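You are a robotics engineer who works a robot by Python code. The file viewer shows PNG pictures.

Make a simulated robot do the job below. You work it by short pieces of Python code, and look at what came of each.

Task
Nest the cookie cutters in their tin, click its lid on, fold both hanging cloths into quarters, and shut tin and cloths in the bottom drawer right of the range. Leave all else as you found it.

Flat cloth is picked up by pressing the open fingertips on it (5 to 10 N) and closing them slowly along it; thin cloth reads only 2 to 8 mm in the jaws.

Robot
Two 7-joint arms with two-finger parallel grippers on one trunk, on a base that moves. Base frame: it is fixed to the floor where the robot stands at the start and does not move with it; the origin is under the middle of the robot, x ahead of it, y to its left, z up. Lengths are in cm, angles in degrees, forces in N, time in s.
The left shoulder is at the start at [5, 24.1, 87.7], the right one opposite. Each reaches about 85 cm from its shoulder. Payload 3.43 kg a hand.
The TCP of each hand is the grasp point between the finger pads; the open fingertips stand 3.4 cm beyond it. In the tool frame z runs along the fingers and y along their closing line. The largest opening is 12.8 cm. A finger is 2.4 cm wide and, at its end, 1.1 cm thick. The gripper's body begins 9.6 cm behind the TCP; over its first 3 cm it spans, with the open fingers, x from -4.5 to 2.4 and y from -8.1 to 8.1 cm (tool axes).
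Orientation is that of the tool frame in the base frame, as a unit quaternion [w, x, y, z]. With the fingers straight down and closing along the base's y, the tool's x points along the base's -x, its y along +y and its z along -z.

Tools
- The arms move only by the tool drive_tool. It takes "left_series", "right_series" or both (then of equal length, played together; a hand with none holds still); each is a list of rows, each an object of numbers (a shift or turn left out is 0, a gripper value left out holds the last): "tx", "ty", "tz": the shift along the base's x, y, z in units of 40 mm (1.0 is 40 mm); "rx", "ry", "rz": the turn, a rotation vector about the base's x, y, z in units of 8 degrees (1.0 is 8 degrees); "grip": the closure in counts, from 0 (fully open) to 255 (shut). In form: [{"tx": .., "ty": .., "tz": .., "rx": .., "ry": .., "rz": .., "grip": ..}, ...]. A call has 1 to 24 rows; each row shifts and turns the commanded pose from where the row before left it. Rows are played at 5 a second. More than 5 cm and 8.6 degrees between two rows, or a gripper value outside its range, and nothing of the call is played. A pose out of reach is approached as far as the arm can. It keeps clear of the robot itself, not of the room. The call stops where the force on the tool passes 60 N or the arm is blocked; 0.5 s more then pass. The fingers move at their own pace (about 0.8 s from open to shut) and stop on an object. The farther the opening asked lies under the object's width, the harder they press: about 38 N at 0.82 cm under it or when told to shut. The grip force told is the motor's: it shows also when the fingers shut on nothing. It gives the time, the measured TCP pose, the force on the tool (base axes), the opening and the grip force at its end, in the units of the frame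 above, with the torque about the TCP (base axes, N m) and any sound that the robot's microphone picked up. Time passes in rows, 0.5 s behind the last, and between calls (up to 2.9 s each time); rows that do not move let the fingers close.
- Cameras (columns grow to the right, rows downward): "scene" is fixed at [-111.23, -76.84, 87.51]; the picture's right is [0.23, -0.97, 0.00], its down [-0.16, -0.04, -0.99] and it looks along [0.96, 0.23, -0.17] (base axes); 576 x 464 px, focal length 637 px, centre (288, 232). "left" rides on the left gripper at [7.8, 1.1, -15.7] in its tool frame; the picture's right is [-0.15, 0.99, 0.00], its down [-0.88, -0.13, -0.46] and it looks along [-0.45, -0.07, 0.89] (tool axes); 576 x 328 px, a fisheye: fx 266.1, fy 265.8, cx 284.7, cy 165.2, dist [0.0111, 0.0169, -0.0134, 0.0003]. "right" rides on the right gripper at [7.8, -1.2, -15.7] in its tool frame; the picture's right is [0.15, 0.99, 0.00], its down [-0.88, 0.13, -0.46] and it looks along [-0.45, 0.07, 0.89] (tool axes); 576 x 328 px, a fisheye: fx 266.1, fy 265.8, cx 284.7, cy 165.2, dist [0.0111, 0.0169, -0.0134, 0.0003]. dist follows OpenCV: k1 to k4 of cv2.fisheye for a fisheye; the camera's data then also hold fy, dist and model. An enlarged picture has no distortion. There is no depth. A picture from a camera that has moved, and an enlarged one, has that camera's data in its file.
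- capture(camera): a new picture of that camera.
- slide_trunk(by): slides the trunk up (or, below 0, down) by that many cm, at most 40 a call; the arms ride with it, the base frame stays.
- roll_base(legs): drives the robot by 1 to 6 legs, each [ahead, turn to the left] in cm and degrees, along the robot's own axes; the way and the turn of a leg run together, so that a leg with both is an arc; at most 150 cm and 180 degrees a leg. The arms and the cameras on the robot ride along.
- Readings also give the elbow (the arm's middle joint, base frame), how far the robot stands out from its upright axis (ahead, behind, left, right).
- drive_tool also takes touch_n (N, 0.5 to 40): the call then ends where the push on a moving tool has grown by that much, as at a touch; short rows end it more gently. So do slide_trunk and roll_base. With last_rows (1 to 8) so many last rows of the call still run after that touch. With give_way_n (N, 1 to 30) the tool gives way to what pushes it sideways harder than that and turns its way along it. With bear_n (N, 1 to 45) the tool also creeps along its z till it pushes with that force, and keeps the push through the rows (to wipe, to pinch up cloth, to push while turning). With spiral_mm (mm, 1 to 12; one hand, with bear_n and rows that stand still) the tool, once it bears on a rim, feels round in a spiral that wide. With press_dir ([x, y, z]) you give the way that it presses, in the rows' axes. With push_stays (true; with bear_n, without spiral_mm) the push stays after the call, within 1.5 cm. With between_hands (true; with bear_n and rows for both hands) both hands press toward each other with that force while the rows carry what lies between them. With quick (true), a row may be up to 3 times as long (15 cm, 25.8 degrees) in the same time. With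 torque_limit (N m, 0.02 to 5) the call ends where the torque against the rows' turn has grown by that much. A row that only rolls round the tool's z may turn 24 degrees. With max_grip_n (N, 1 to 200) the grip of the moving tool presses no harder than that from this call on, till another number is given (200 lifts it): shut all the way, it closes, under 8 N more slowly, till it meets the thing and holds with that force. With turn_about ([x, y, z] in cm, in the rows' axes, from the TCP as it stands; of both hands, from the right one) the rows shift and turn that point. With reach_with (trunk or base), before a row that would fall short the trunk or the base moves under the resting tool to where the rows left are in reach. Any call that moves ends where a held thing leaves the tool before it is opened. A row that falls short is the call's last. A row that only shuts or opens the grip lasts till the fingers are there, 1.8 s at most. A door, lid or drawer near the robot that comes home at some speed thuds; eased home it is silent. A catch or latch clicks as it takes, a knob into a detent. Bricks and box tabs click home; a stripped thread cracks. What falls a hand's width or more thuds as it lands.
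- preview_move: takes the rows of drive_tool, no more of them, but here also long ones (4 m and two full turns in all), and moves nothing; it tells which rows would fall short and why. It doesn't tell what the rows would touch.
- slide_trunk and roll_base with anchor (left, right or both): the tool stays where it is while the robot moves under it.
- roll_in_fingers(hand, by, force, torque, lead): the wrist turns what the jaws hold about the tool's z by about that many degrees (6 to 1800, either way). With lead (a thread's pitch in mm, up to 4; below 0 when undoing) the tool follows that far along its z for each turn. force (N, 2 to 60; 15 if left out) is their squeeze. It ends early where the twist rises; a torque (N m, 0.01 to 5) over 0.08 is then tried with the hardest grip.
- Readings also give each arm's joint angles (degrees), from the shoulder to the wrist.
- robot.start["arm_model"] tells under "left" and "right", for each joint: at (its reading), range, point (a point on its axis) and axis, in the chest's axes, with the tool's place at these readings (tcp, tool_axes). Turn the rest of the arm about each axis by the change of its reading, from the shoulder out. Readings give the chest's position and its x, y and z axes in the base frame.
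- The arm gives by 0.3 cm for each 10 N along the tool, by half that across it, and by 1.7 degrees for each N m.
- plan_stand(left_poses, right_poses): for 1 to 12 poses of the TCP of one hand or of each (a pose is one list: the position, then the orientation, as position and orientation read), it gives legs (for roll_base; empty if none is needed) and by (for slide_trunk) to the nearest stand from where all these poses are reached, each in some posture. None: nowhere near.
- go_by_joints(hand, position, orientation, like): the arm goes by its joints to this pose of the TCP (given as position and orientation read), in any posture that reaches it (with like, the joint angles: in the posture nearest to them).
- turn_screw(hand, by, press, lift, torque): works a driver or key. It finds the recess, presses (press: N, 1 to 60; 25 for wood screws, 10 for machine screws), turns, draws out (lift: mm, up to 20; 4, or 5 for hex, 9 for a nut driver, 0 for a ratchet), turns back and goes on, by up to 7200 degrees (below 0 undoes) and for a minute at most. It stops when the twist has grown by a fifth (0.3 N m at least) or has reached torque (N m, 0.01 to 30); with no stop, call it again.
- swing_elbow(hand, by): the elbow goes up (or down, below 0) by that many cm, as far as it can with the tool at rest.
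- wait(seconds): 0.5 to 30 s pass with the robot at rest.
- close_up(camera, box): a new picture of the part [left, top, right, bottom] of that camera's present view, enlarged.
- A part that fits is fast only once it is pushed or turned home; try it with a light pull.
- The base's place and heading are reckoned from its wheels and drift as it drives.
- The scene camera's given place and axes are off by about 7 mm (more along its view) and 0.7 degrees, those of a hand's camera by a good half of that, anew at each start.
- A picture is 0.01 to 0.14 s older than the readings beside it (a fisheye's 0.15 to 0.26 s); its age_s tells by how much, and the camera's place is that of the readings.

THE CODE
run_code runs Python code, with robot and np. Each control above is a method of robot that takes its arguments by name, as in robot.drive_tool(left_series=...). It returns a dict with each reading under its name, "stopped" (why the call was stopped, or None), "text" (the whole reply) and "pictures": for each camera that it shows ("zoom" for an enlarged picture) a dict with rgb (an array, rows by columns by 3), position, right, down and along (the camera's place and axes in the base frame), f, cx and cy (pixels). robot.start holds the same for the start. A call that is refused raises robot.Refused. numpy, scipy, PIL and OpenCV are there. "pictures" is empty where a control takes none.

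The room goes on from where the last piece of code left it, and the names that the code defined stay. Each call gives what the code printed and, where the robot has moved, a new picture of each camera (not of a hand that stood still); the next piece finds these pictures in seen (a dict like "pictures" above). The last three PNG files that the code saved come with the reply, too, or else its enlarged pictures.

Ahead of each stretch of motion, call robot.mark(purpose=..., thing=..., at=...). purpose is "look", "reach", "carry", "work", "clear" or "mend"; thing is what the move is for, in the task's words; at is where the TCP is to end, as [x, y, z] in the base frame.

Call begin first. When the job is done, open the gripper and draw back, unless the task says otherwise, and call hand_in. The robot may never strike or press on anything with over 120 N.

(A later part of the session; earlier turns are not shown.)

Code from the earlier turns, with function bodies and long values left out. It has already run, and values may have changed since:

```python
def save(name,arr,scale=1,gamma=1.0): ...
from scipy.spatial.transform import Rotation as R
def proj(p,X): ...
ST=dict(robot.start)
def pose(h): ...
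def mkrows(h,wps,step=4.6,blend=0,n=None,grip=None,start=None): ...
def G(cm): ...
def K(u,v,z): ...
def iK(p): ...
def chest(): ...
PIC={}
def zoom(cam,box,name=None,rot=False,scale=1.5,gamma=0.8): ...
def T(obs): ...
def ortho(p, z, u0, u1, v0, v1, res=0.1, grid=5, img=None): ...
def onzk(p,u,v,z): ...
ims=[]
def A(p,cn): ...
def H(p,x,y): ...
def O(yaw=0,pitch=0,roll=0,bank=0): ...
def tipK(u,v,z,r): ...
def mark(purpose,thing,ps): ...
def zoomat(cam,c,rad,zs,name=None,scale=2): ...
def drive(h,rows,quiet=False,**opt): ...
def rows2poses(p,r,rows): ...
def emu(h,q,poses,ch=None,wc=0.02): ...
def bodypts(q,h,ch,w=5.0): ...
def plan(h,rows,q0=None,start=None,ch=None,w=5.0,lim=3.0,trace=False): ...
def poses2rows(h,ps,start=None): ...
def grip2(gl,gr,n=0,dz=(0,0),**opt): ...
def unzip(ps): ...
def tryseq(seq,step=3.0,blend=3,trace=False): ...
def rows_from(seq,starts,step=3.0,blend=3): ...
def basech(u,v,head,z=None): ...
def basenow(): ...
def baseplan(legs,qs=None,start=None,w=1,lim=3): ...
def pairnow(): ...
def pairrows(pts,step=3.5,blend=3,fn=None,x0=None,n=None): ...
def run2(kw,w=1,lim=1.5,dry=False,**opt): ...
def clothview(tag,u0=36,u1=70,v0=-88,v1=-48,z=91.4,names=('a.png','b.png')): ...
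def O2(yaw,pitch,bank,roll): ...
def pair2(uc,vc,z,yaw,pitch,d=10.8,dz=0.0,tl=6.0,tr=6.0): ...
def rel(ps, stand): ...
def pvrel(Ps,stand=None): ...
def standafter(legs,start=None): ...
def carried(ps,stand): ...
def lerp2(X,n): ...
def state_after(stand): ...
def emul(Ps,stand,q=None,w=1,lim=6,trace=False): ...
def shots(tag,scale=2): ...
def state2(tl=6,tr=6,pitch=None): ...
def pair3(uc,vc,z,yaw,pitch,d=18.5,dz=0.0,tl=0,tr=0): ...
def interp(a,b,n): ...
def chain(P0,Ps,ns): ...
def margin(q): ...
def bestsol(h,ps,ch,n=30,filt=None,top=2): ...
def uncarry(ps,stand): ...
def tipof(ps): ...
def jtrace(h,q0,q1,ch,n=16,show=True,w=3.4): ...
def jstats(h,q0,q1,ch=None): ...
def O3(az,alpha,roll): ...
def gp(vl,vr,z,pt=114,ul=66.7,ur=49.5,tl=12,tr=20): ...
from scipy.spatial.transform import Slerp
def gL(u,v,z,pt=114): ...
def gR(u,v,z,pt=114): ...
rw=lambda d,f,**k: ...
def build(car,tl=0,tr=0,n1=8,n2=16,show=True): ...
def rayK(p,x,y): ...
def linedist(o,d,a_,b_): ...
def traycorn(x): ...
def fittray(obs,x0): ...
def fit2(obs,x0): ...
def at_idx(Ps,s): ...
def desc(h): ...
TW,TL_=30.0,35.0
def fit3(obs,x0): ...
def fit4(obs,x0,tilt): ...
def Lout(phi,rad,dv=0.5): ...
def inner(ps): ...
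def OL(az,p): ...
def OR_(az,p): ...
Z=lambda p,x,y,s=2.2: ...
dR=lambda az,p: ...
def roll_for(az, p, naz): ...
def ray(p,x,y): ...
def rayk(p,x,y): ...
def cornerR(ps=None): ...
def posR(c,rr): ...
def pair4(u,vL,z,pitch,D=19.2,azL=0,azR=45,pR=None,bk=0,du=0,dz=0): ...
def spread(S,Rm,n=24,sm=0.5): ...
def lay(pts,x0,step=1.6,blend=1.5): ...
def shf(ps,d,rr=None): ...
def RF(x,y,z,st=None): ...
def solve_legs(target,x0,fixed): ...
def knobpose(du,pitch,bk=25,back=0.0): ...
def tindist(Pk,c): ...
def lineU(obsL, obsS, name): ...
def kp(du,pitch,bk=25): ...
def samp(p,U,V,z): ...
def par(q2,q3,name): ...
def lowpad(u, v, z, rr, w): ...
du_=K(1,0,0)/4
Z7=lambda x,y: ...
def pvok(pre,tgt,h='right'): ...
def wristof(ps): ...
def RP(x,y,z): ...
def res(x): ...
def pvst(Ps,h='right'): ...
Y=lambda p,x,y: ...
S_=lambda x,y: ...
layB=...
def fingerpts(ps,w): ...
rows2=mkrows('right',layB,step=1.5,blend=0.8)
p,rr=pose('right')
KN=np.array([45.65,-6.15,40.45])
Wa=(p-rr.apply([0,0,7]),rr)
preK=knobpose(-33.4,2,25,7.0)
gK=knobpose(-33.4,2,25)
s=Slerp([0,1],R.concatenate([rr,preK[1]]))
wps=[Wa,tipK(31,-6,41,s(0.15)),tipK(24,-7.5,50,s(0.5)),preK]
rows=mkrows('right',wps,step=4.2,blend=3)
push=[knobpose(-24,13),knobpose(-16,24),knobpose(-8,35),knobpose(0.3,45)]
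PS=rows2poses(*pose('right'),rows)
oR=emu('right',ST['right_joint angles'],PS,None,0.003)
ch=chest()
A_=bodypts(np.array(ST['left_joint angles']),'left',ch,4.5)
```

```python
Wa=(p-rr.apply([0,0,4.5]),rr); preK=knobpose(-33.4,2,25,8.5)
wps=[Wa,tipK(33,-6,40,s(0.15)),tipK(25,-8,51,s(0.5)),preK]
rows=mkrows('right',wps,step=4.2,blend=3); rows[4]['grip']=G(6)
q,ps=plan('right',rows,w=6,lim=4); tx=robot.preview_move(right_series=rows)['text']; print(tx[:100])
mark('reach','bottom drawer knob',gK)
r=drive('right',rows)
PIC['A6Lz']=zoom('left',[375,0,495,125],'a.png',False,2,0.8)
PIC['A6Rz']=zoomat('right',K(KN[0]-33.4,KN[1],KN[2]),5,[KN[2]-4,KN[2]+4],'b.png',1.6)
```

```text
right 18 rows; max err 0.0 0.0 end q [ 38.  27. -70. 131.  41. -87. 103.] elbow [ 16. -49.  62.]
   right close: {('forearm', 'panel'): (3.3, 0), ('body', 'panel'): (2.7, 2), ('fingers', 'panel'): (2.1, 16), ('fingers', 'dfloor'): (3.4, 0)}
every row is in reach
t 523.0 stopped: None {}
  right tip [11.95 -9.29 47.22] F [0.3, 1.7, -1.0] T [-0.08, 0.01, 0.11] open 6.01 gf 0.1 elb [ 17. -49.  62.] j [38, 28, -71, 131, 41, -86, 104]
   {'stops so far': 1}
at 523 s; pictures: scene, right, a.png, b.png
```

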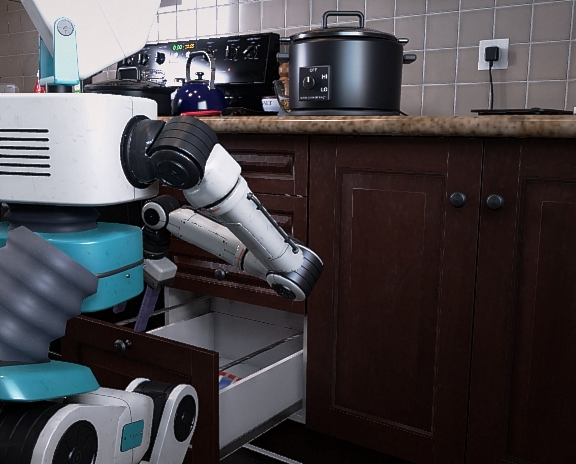

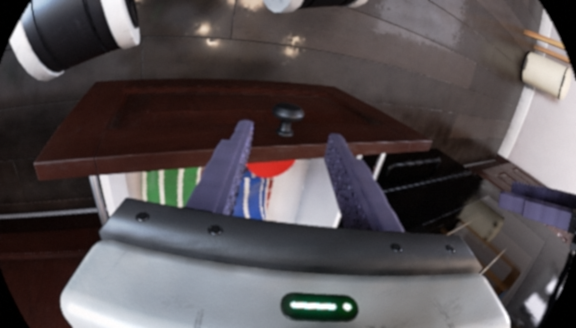

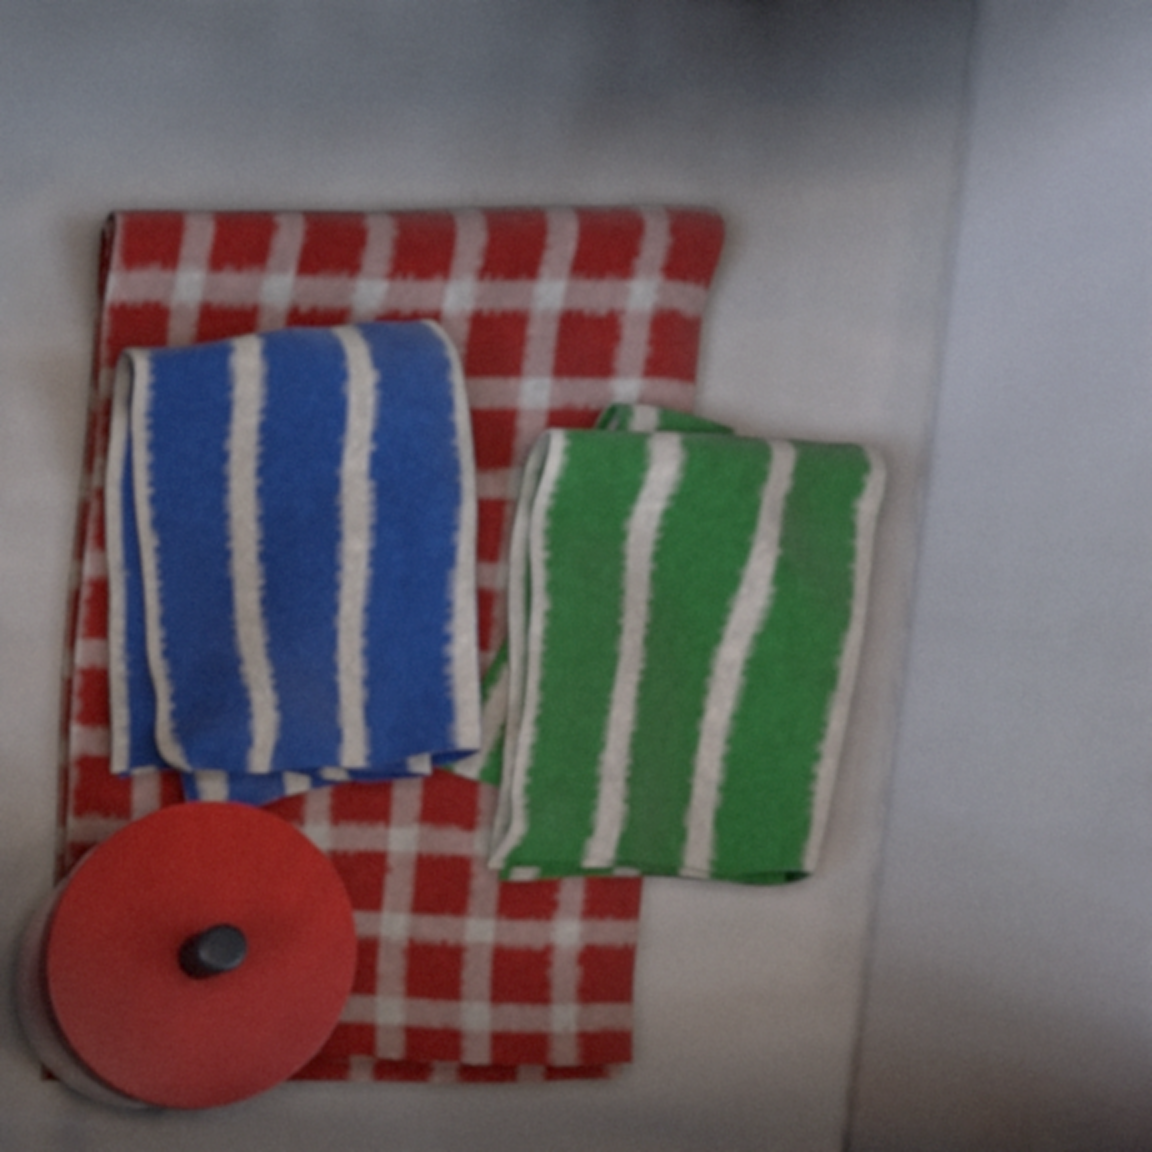

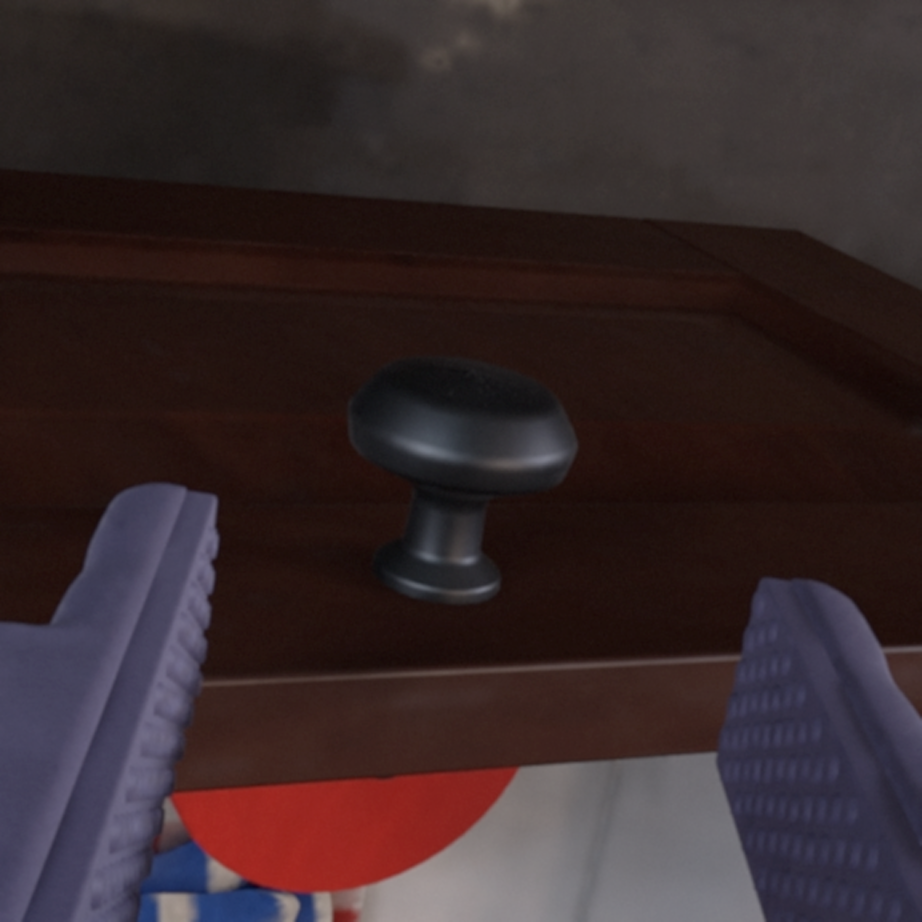

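```python
pk=A(PIC['A6Rz'],'R'); pl_=robot.capture(camera='left')['pictures']['left']
print(T([Z(pk,463,432,1.6),H(A(pl_,'L'),963,357)]))
a,b=onzk(pk,349/1.6,416/1.6,40.5),onzk(pk,578/1.6,449/1.6,40.5); print(onzk(pk,463/1.6,432/1.6,40.45).round(2))
print('panel top front edge',[onzk(pk,x/1.6,y/1.6,43.4).round(2) for x,y in((205,685),(735,658),(920,649))])
pl2=A(pl_,'L'); print('panel top from left',[onzk(pl2,x/2,y/2,43.4).round(2) for x,y in((720,322),(1148,338))])
```

```text
(array([12.05, -6.21, 40.32]), [0.01, 0.01])
[12.   -6.27 40.45]
panel top front edge [array([ 14.43, -11.04,  43.4 ]), array([14.5 , -2.62, 43.4 ]), array([14.54,  0.95, 43.4 ])]
panel top from left [array([14.49, 15.95, 43.4 ]), array([ 14.35, -30.95,  43.4 ])]
at 523 s; pictures: none, as the robot has not moved
```

```python
KN=np.array([45.45,-6.24,40.42]); gK=knobpose(-33.42,2,25)
rows=mkrows('right',[gK],step=2.4)+[dict(grip=255)]
print(robot.preview_move(right_series=rows)['text'][:100])
r=drive('right',rows)
PIC['A7Rz']=zoomat('right',K(KN[0]-33.4,KN[1],KN[2]),5,[KN[2]-4,KN[2]+4],'b.png',1.2)
if r['stopped'] is None and 3.2<ST['right_opening']<3.6:
    mark('work','bottom drawer',knobpose(0,45))
    rows=mkrows('right',[knobpose(-24,13),knobpose(-16,24),knobpose(-8,35),knobpose(-3,41.5)],step=2.0,blend=2)
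    tx=robot.preview_move(right_series=rows)['text']; print(len(rows),tx[:100]); plan('right',rows,w=3.4,lim=0.5) if False else None
    if 'every row' in tx:
        r=drive('right',rows,give_way_n=12); print(desc('right'))
        p,rr=pose('right'); print('knob',iK(p+rr.apply([0,0,2.3])).round(2))
        PIC['A8Lz']=zoom('left',[375,0,576,150],'a.png',False,1.8,0.7)
```

```text
every row is in reach
t 525.6 stopped: None {}
  right tip [12.07 -5.68 39.37] F [1.0, 3.9, -0.1] T [-0.18, 0.03, -0.03] open 3.42 gf 37.7 elb [ 15. -47.  60.] j [34, 23, -77, 116, 33, -75, 100]
   {'stops so far': 1}
17 every row is in reach
t 529.5 stopped: None {}
  right tip [42.97 -5.81 39.63] F [-3.1, 3.2, 1.8] T [0.06, -0.02, -0.02] open 3.42 gf 38.2 elb [ 17. -43.  62.] j [40, 17, -70, 84, 3, -60, 98]
   {'stops so far': 1}
{'tip': [43.0, -5.8, 39.6], 'az': 26, 'pitch': 47, 'xz': -0.59}
knob [42.25 -6.16 40.39]
at 530 s; pictures: scene, right, b.png, a.png
```

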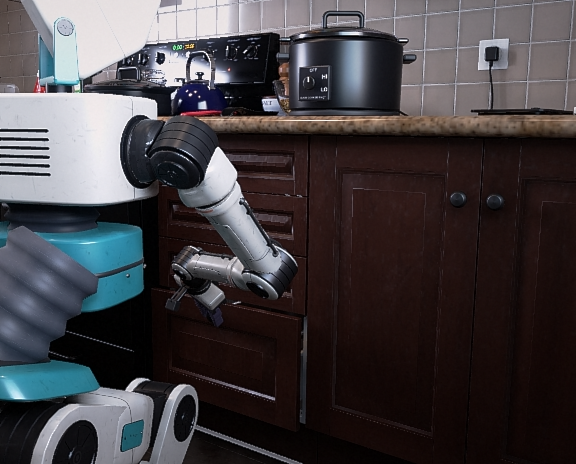

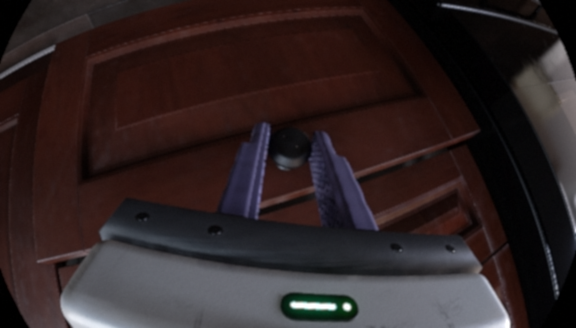

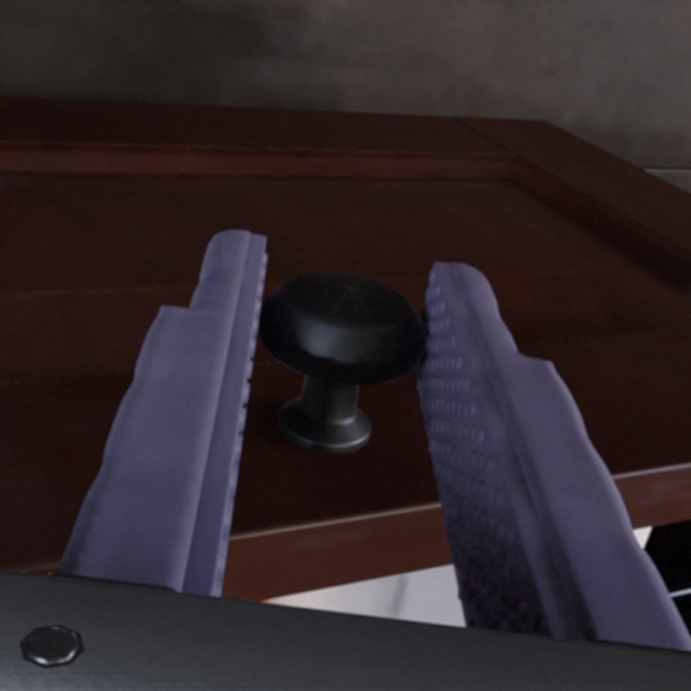

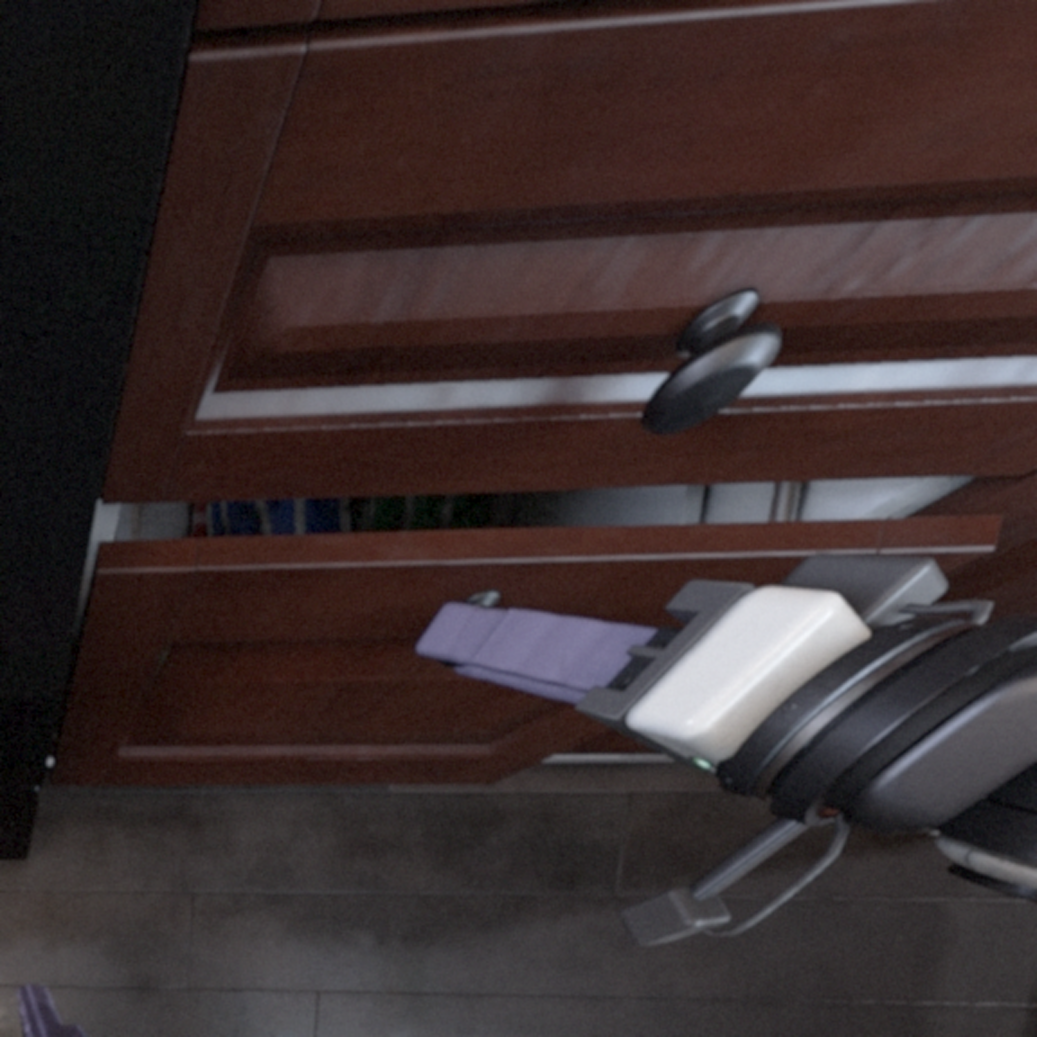

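```python
rows=poses2rows('right',interp(pose('right'),knobpose(-1.0,45),4))+[rw(du_,0.2)]*9
print(robot.preview_move(right_series=rows)['text'][:100])
r=drive('right',rows,touch_n=14,give_way_n=12)
p,rr=pose('right'); print('knob',iK(p+rr.apply([0,0,2.3])).round(2))
PIC['A9Lz']=zoom('left',[375,0,576,150],'a.png',False,1.8,0.7)
PIC['A9S']=zoom('scene',[140,250,330,440],'b.png',False,1.8,0.6)
```

```text
every row is in reach
t 532.7 stopped: stopped in row 13 (right hand): the force on the tool changed by as much as was asked; the commanded pose now lies on the row's line, as far along as the tool got {'heard': 'click'}
  right tip [46.31 -5.84 39.71] F [-0.5, 0.9, 1.7] T [-0.09, 0.01, -0.12] open 3.42 gf 37.5 elb [ 17. -42.  62.] j [41, 15, -69, 77, -2, -55, 100]
   {'heard': 'click', 'stops so far': 1, 'stopped in row 13 (right hand)': "the force on the tool changed by as much as was asked; the commanded pose now lies on the row's line, as far along as the tool got"}
knob [45.53 -6.17 40.41]
at 533 s; pictures: scene, right, a.png, b.png
```

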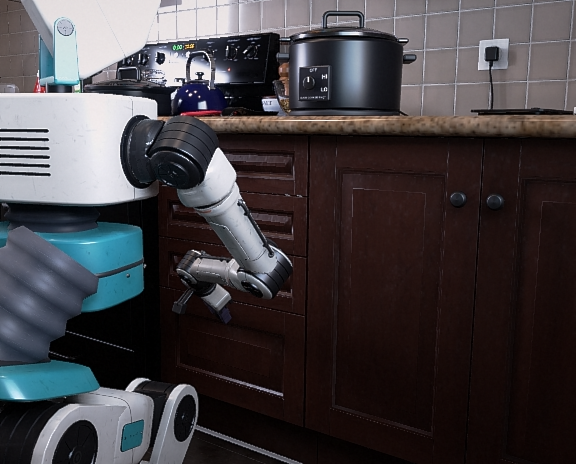

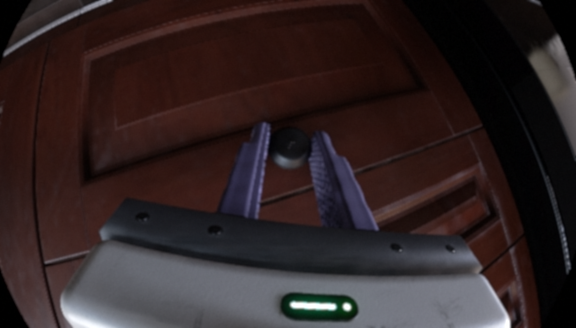

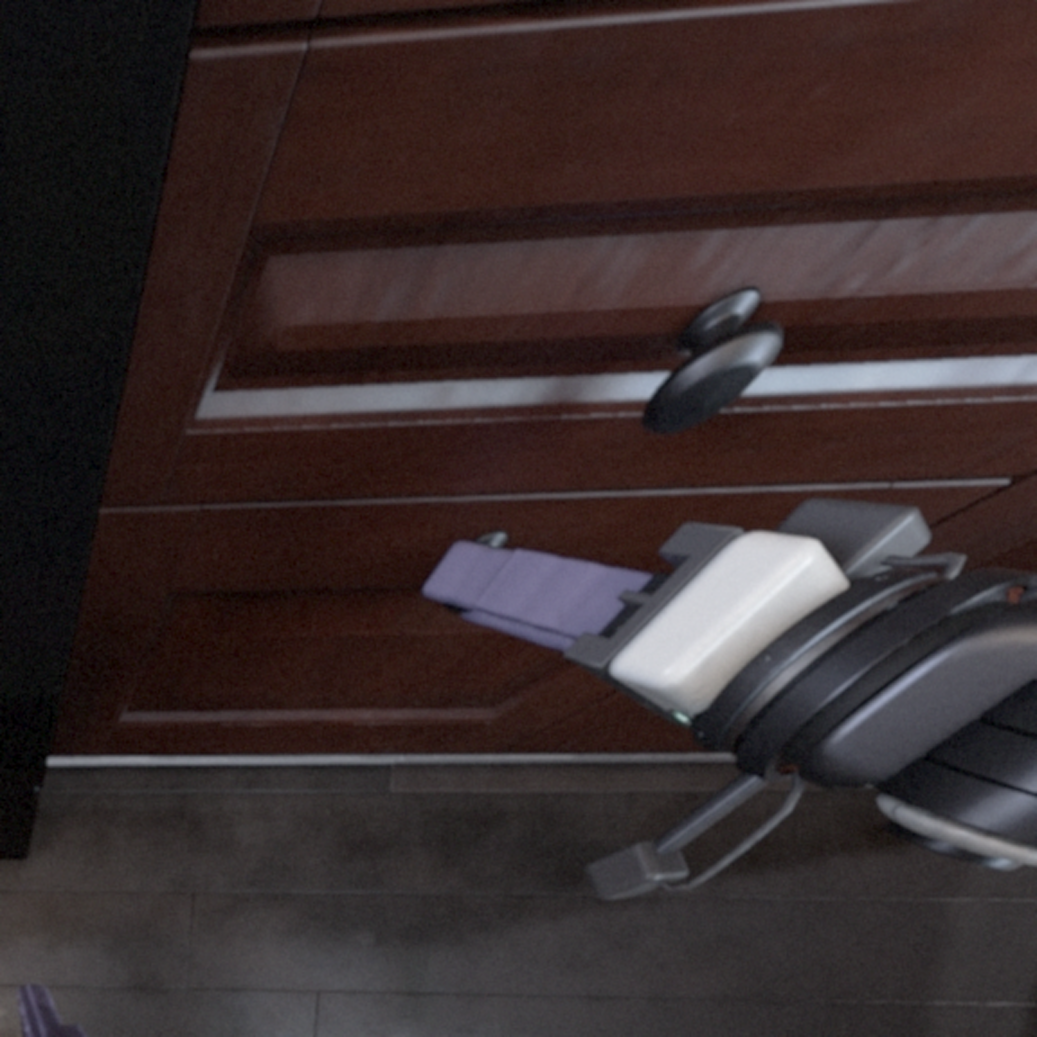

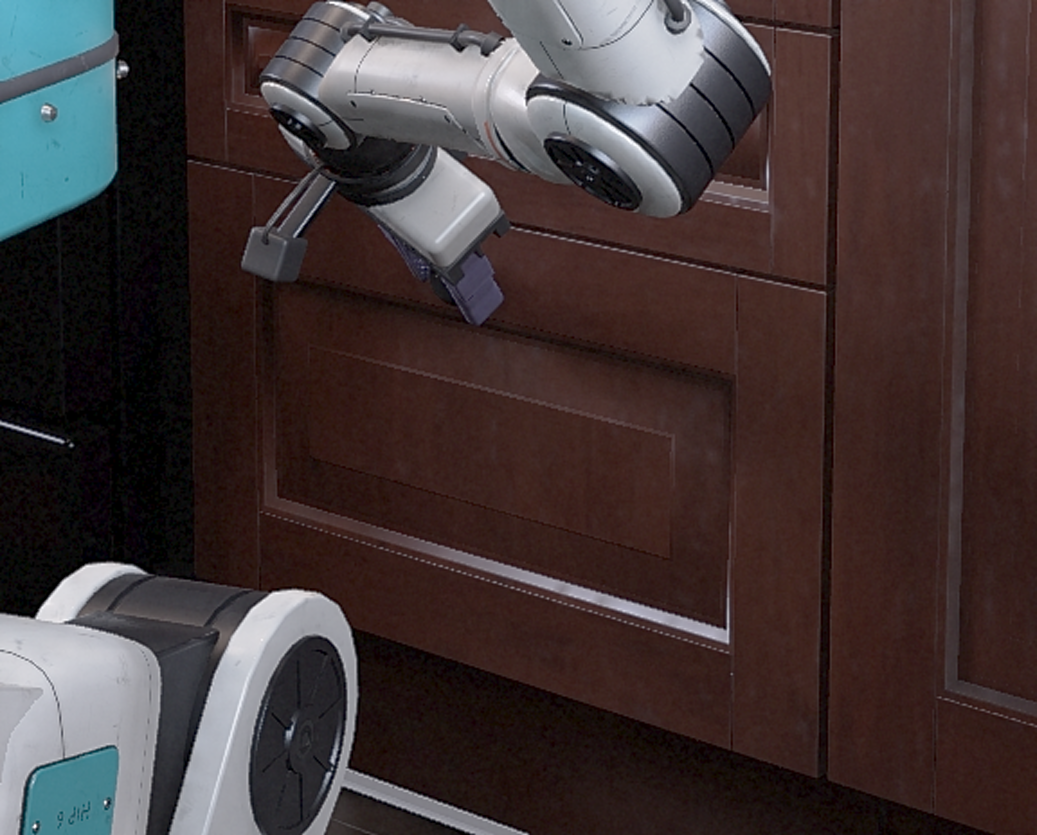

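```python
p,rr=pose('right')
end=tipK(27,-14,46,O(0,25,0,20))
mark('clear','bottom drawer',end)
rows=[dict(grip=G(8))]+mkrows('right',[(p-rr.apply([0,0,8]),rr),end],step=3.6,blend=3)
plan('right',rows,w=8,lim=1); tx=robot.preview_move(right_series=rows)['text']; print(tx[:100])
if 'every row' in tx: r=drive('right',rows)
p=robot.capture(camera='scene')['pictures']['scene']; save('a.png',p['rgb'],2,0.75)
save('b.png',robot.start['pictures']['scene']['rgb'],2,0.75)
PIC['B0Lz']=zoom('left',[375,0,576,150],'c.png',False,1.6,0.7)
```

```text
right 9 rows; max err 0.0 0.0 end q [ 35.  33. -65. 125.  21. -87.  94.] elbow [ 15. -52.  62.]
   right close: {('fingers', 'cabinet'): (0.8, 0)}
every row is in reach
t 535.8 stopped: None {}
  right tip [ 26.96 -14.07  45.96] F [-0.1, -0.6, 1.8] T [0.05, 0.01, 0.0] open 7.96 gf 0.1 elb [ 16. -52.  63.] j [35, 33, -66, 125, 21, -87, 95]
   {'stops so far': 1}
at 536 s; pictures: scene, right, a.png, b.png, c.png
```

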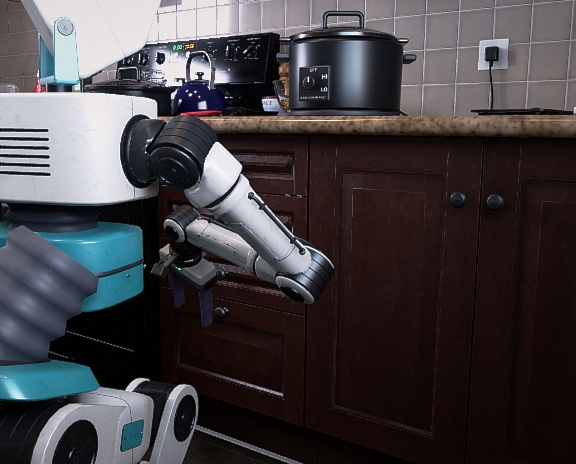

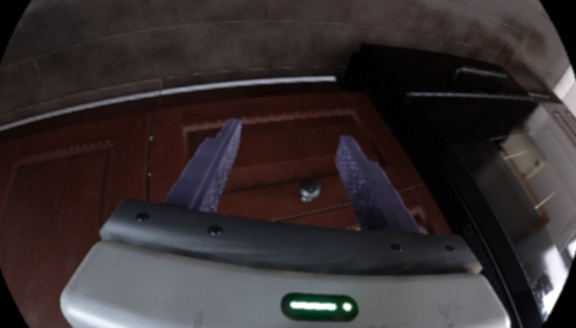

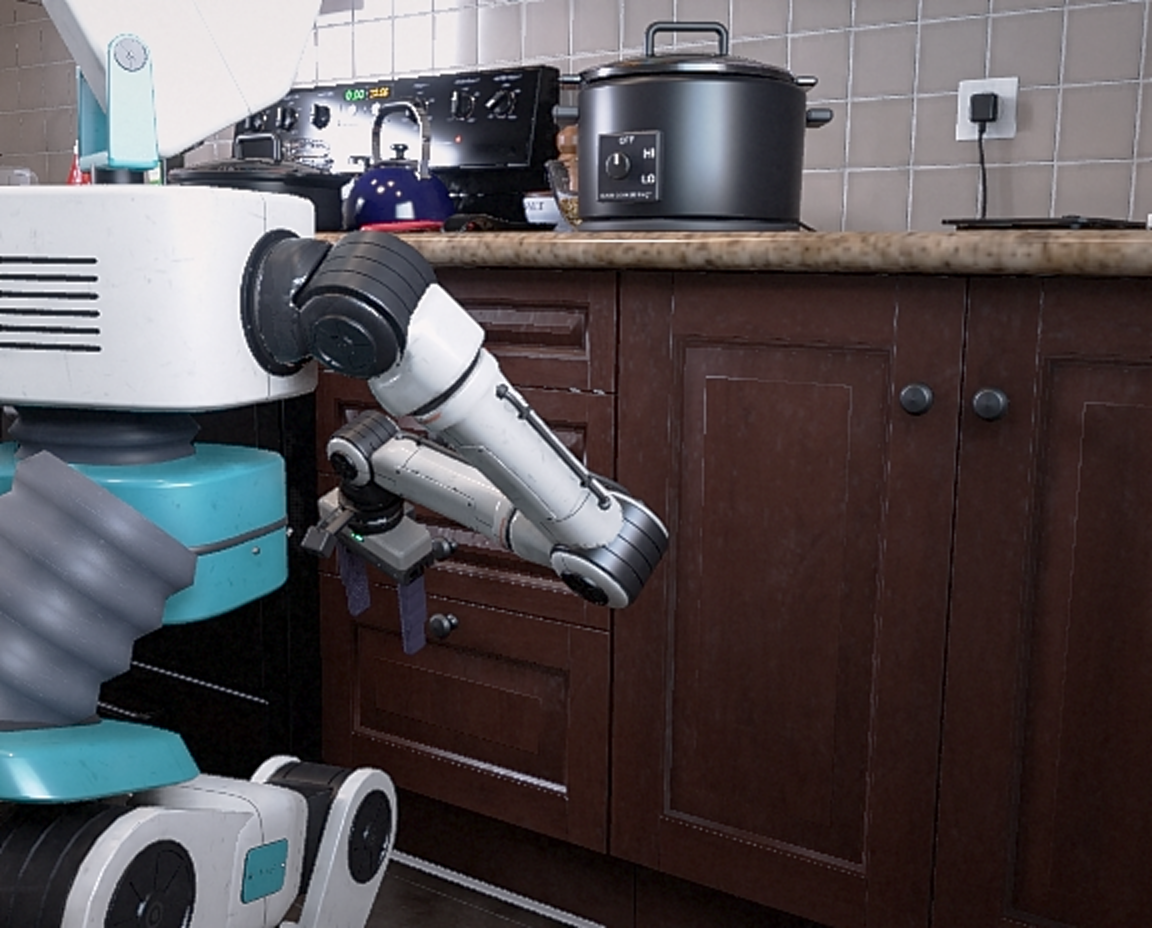

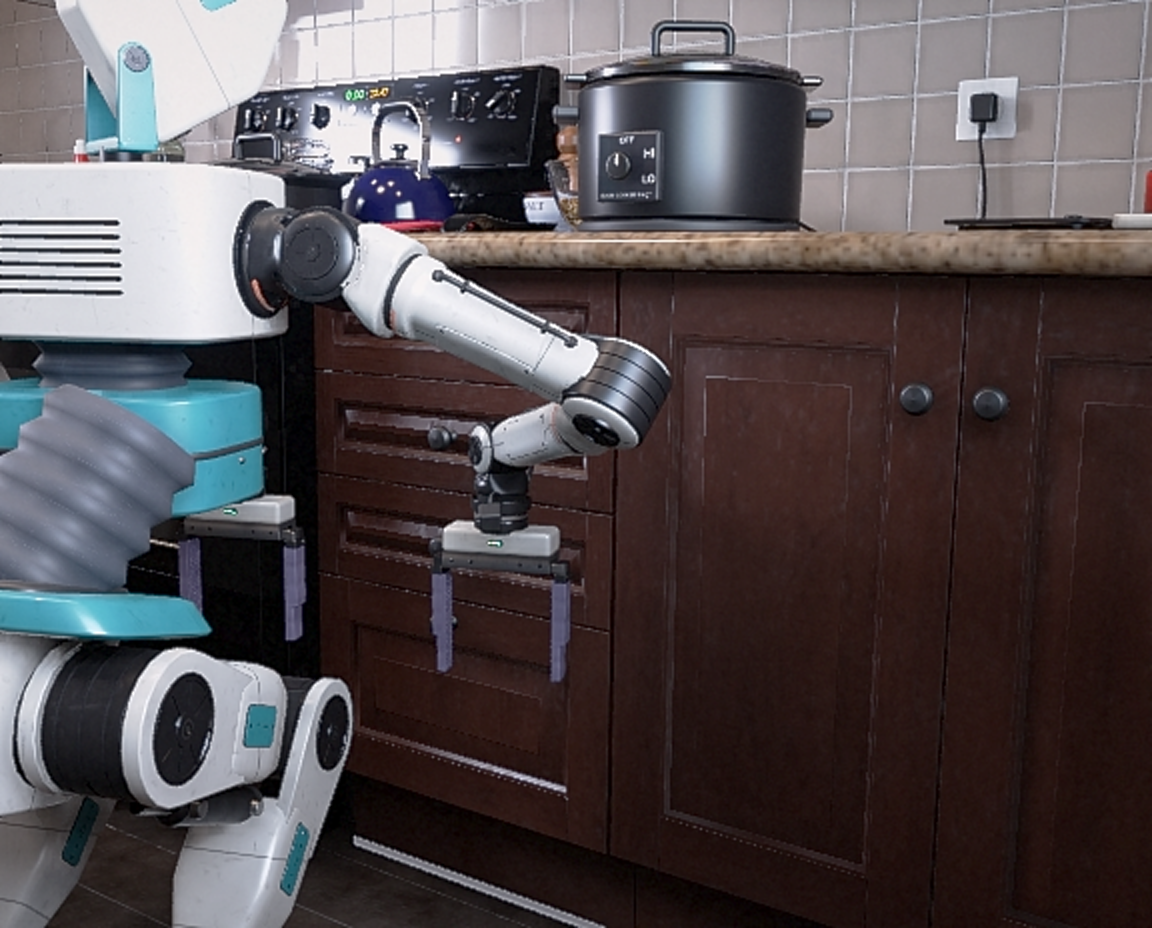

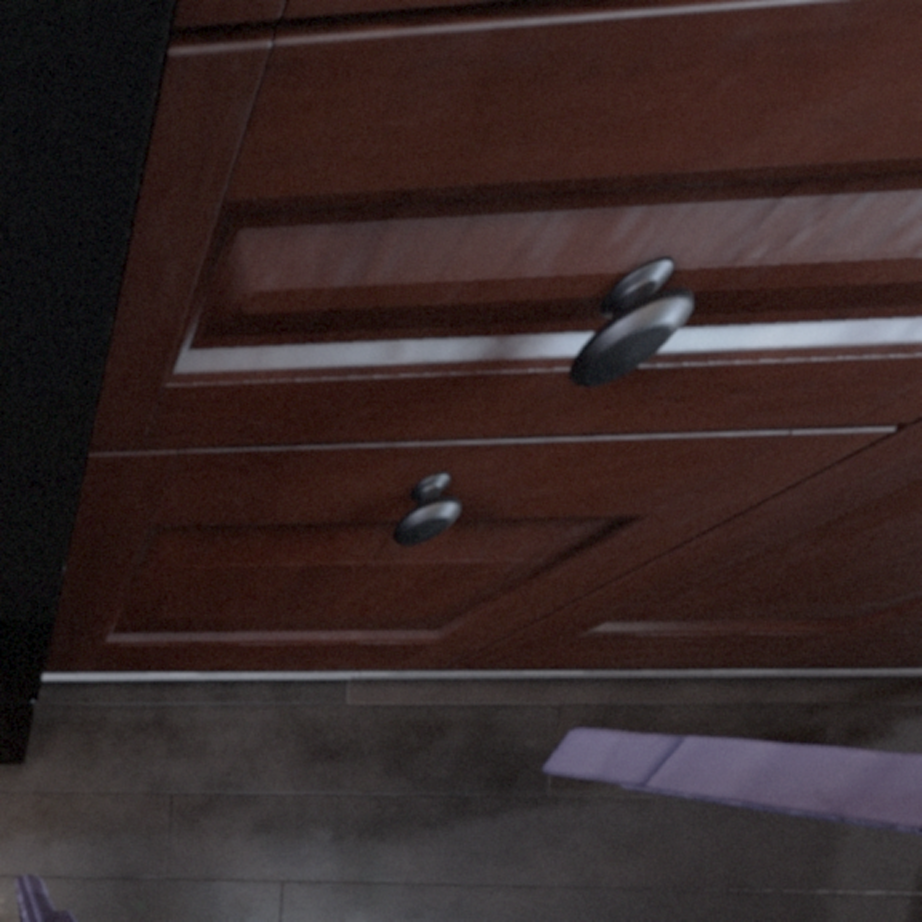

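```python
print(TW,TL_)
cor=np.array([K(u,v,93) for u in(55,78) for v in(-85,-115)])
good=[]
for k,p in PIC.items():
    try:
        q=proj(p,cor); h,w=p['rgb'].shape[:2]; dep=(cor-np.array(p['position']))@np.array(p['along'])
        n=int(((q[:,0]>0)&(q[:,0]<w)&(q[:,1]>0)&(q[:,1]<h)&(dep>0)).sum())
        if n>=4: good.append((k,iK(p['position']).round(0).tolist()))
    except Exception as e: pass
print(good)
```

```text
30.0 35.0
[('1R', [20.0, -54.0, 94.0]), ('2R', [20.0, -54.0, 128.0]), ('4R', [12.0, -101.0, 117.0]), ('4zR', [12.0, -101.0, 117.0]), ('4zR2', [12.0, -101.0, 117.0]), ('18L', [29.0, -47.0, 137.0]), ('19Lf', [38.0, -51.0, 129.0]), ('b1L', [77.0, -97.0, 122.0]), ('b4Rf', [31.0, -108.0, 128.0]), ('t0Rf', [38.0, -108.0, 114.0]), ('t1Rf', [38.0, -108.0, 114.0]), ('t3Lf', [43.0, -48.0, 144.0]), ('t4Lf', [44.0, -47.0, 144.0]), ('t5Lf', [44.0, -47.0, 144.0]), ('t5L', [44.0, -47.0, 144.0]), ('t6Lf', [44.0, -47.0, 144.0]), ('t6L', [44.0, -47.0, 144.0]), ('t7Lf', [44.0, -47.0, 144.0]), ('t7L', [44.0, -47.0, 144.0]), ('t8Lf', [44.0, -47.0, 144.0]), ('t8L', [44.0, -47.0, 144.0]), ('t9Lf', [44.0, -47.0, 144.0]), ('t9L', [44.0, -47.0, 144.0]), ('u0Lf', [32.0, -55.0, 139.0]), ('u1Lf', [39.0, -53.0, 124.0]), ('u2L', [46.0, -53.0, 123.0]), ('u3Lf', [27.0, -52.0, 138.0]), ('u4L', [44.0, -53.0, 123.0]), ('u5L', [50.0, -53.0, 120.0]), ('u6L', [36.0, -54.0, 107.0]), ('u9Lf', [31.0, -54.0, 104.0]), ('u9L', [31.0, -54.0, 104.0]), ('v0Lf', [30.0, -53.0, 113.0]), ('v1Rf', [36.0, -73.0, 115.0]), ('v3Rf', [35.0, -73.0, 114.0]), ('v6Rf', [33.0, -83.0, 118.0])]
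at 536 s; pictures: none, as the robot has not moved
```

```python
ims=[ortho(A(PIC[k],cn),92.8,44,90,-76,-130,res=0.1,grid=5) for k,cn in(('2R','R'),('b4Rf','R'),('v6Rf','R'),('t9Lf','L'))]
save('a.png',np.vstack([np.hstack(ims[:2]),np.hstack(ims[2:])]),1,1.0)
```

```text
Traceback (most recent call last):
  File "code317", line 1, in <module>
    ims=[ortho(A(PIC[k],cn),92.8,44,90,-76,-130,res=0.1,grid=5) for k,cn in(('2R','R'),('b4Rf','R'),('v6Rf','R'),('t9Lf','L'))]
         ~~~~~^^^^^^^^^^^^^^^^^^^^^^^^^^^^^^^^^^^^^^^^^^^^^^^^^
  File "code11", line 18, in ortho
    o=cv2.remap(p['rgb'] if img is None else img,uv[...,0],uv[...,1],cv2.INTER_CUBIC)
cv2.error: OpenCV(4.12.0) /io/opencv/modules/imgproc/src/imgwarp.cpp:1703: error: (-215:Assertion failed) !_map1.empty() in function 'remap'
at 536 s; pictures: none, as the robot has not moved
```

```python
ims=[ortho(A(PIC[k],cn),92.8,44,90,-130,-76,res=0.1,grid=5) for k,cn in(('2R','R'),('b4Rf','R'),('v6Rf','R'),('t9Lf','L'))]
save('a.png',np.vstack([np.hstack(ims[:2]),np.hstack(ims[2:])]),1,1.0)
```

```text
at 536 s; pictures: a.png
```

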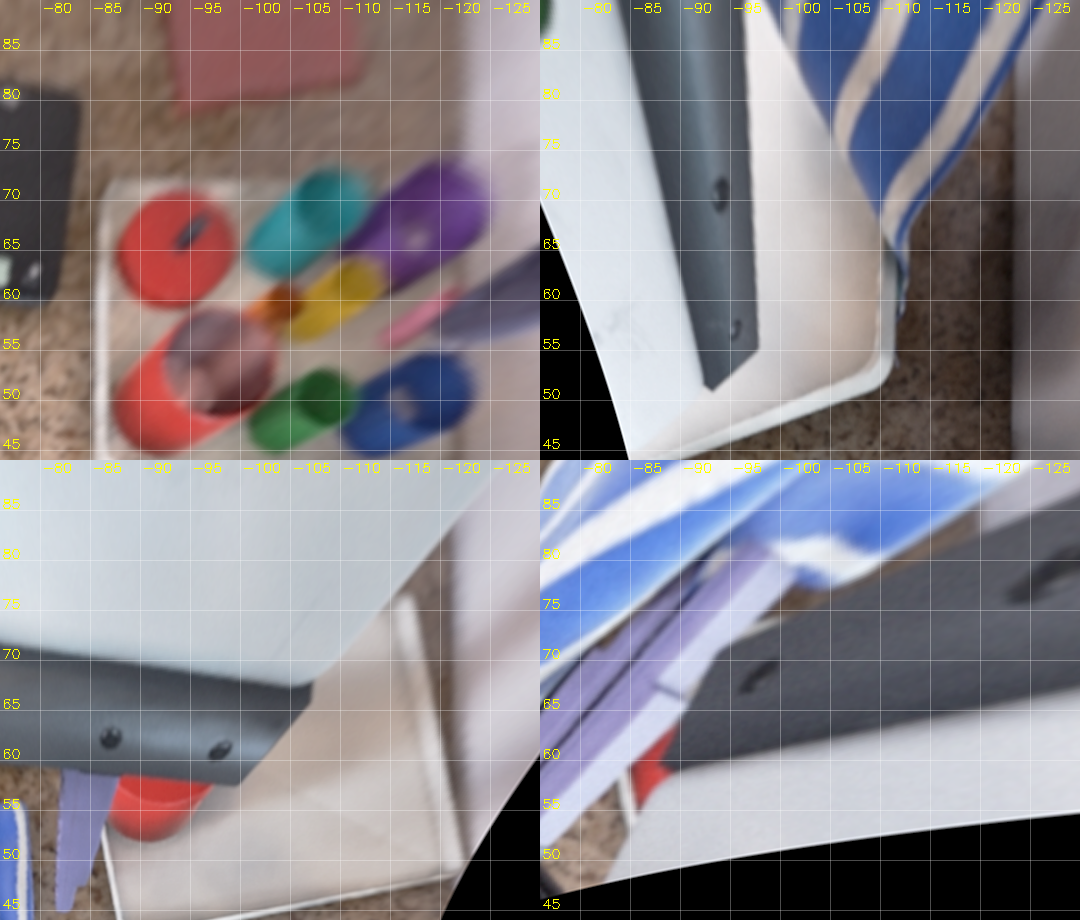

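Request:
hand_in()

```text
Handed in.
```

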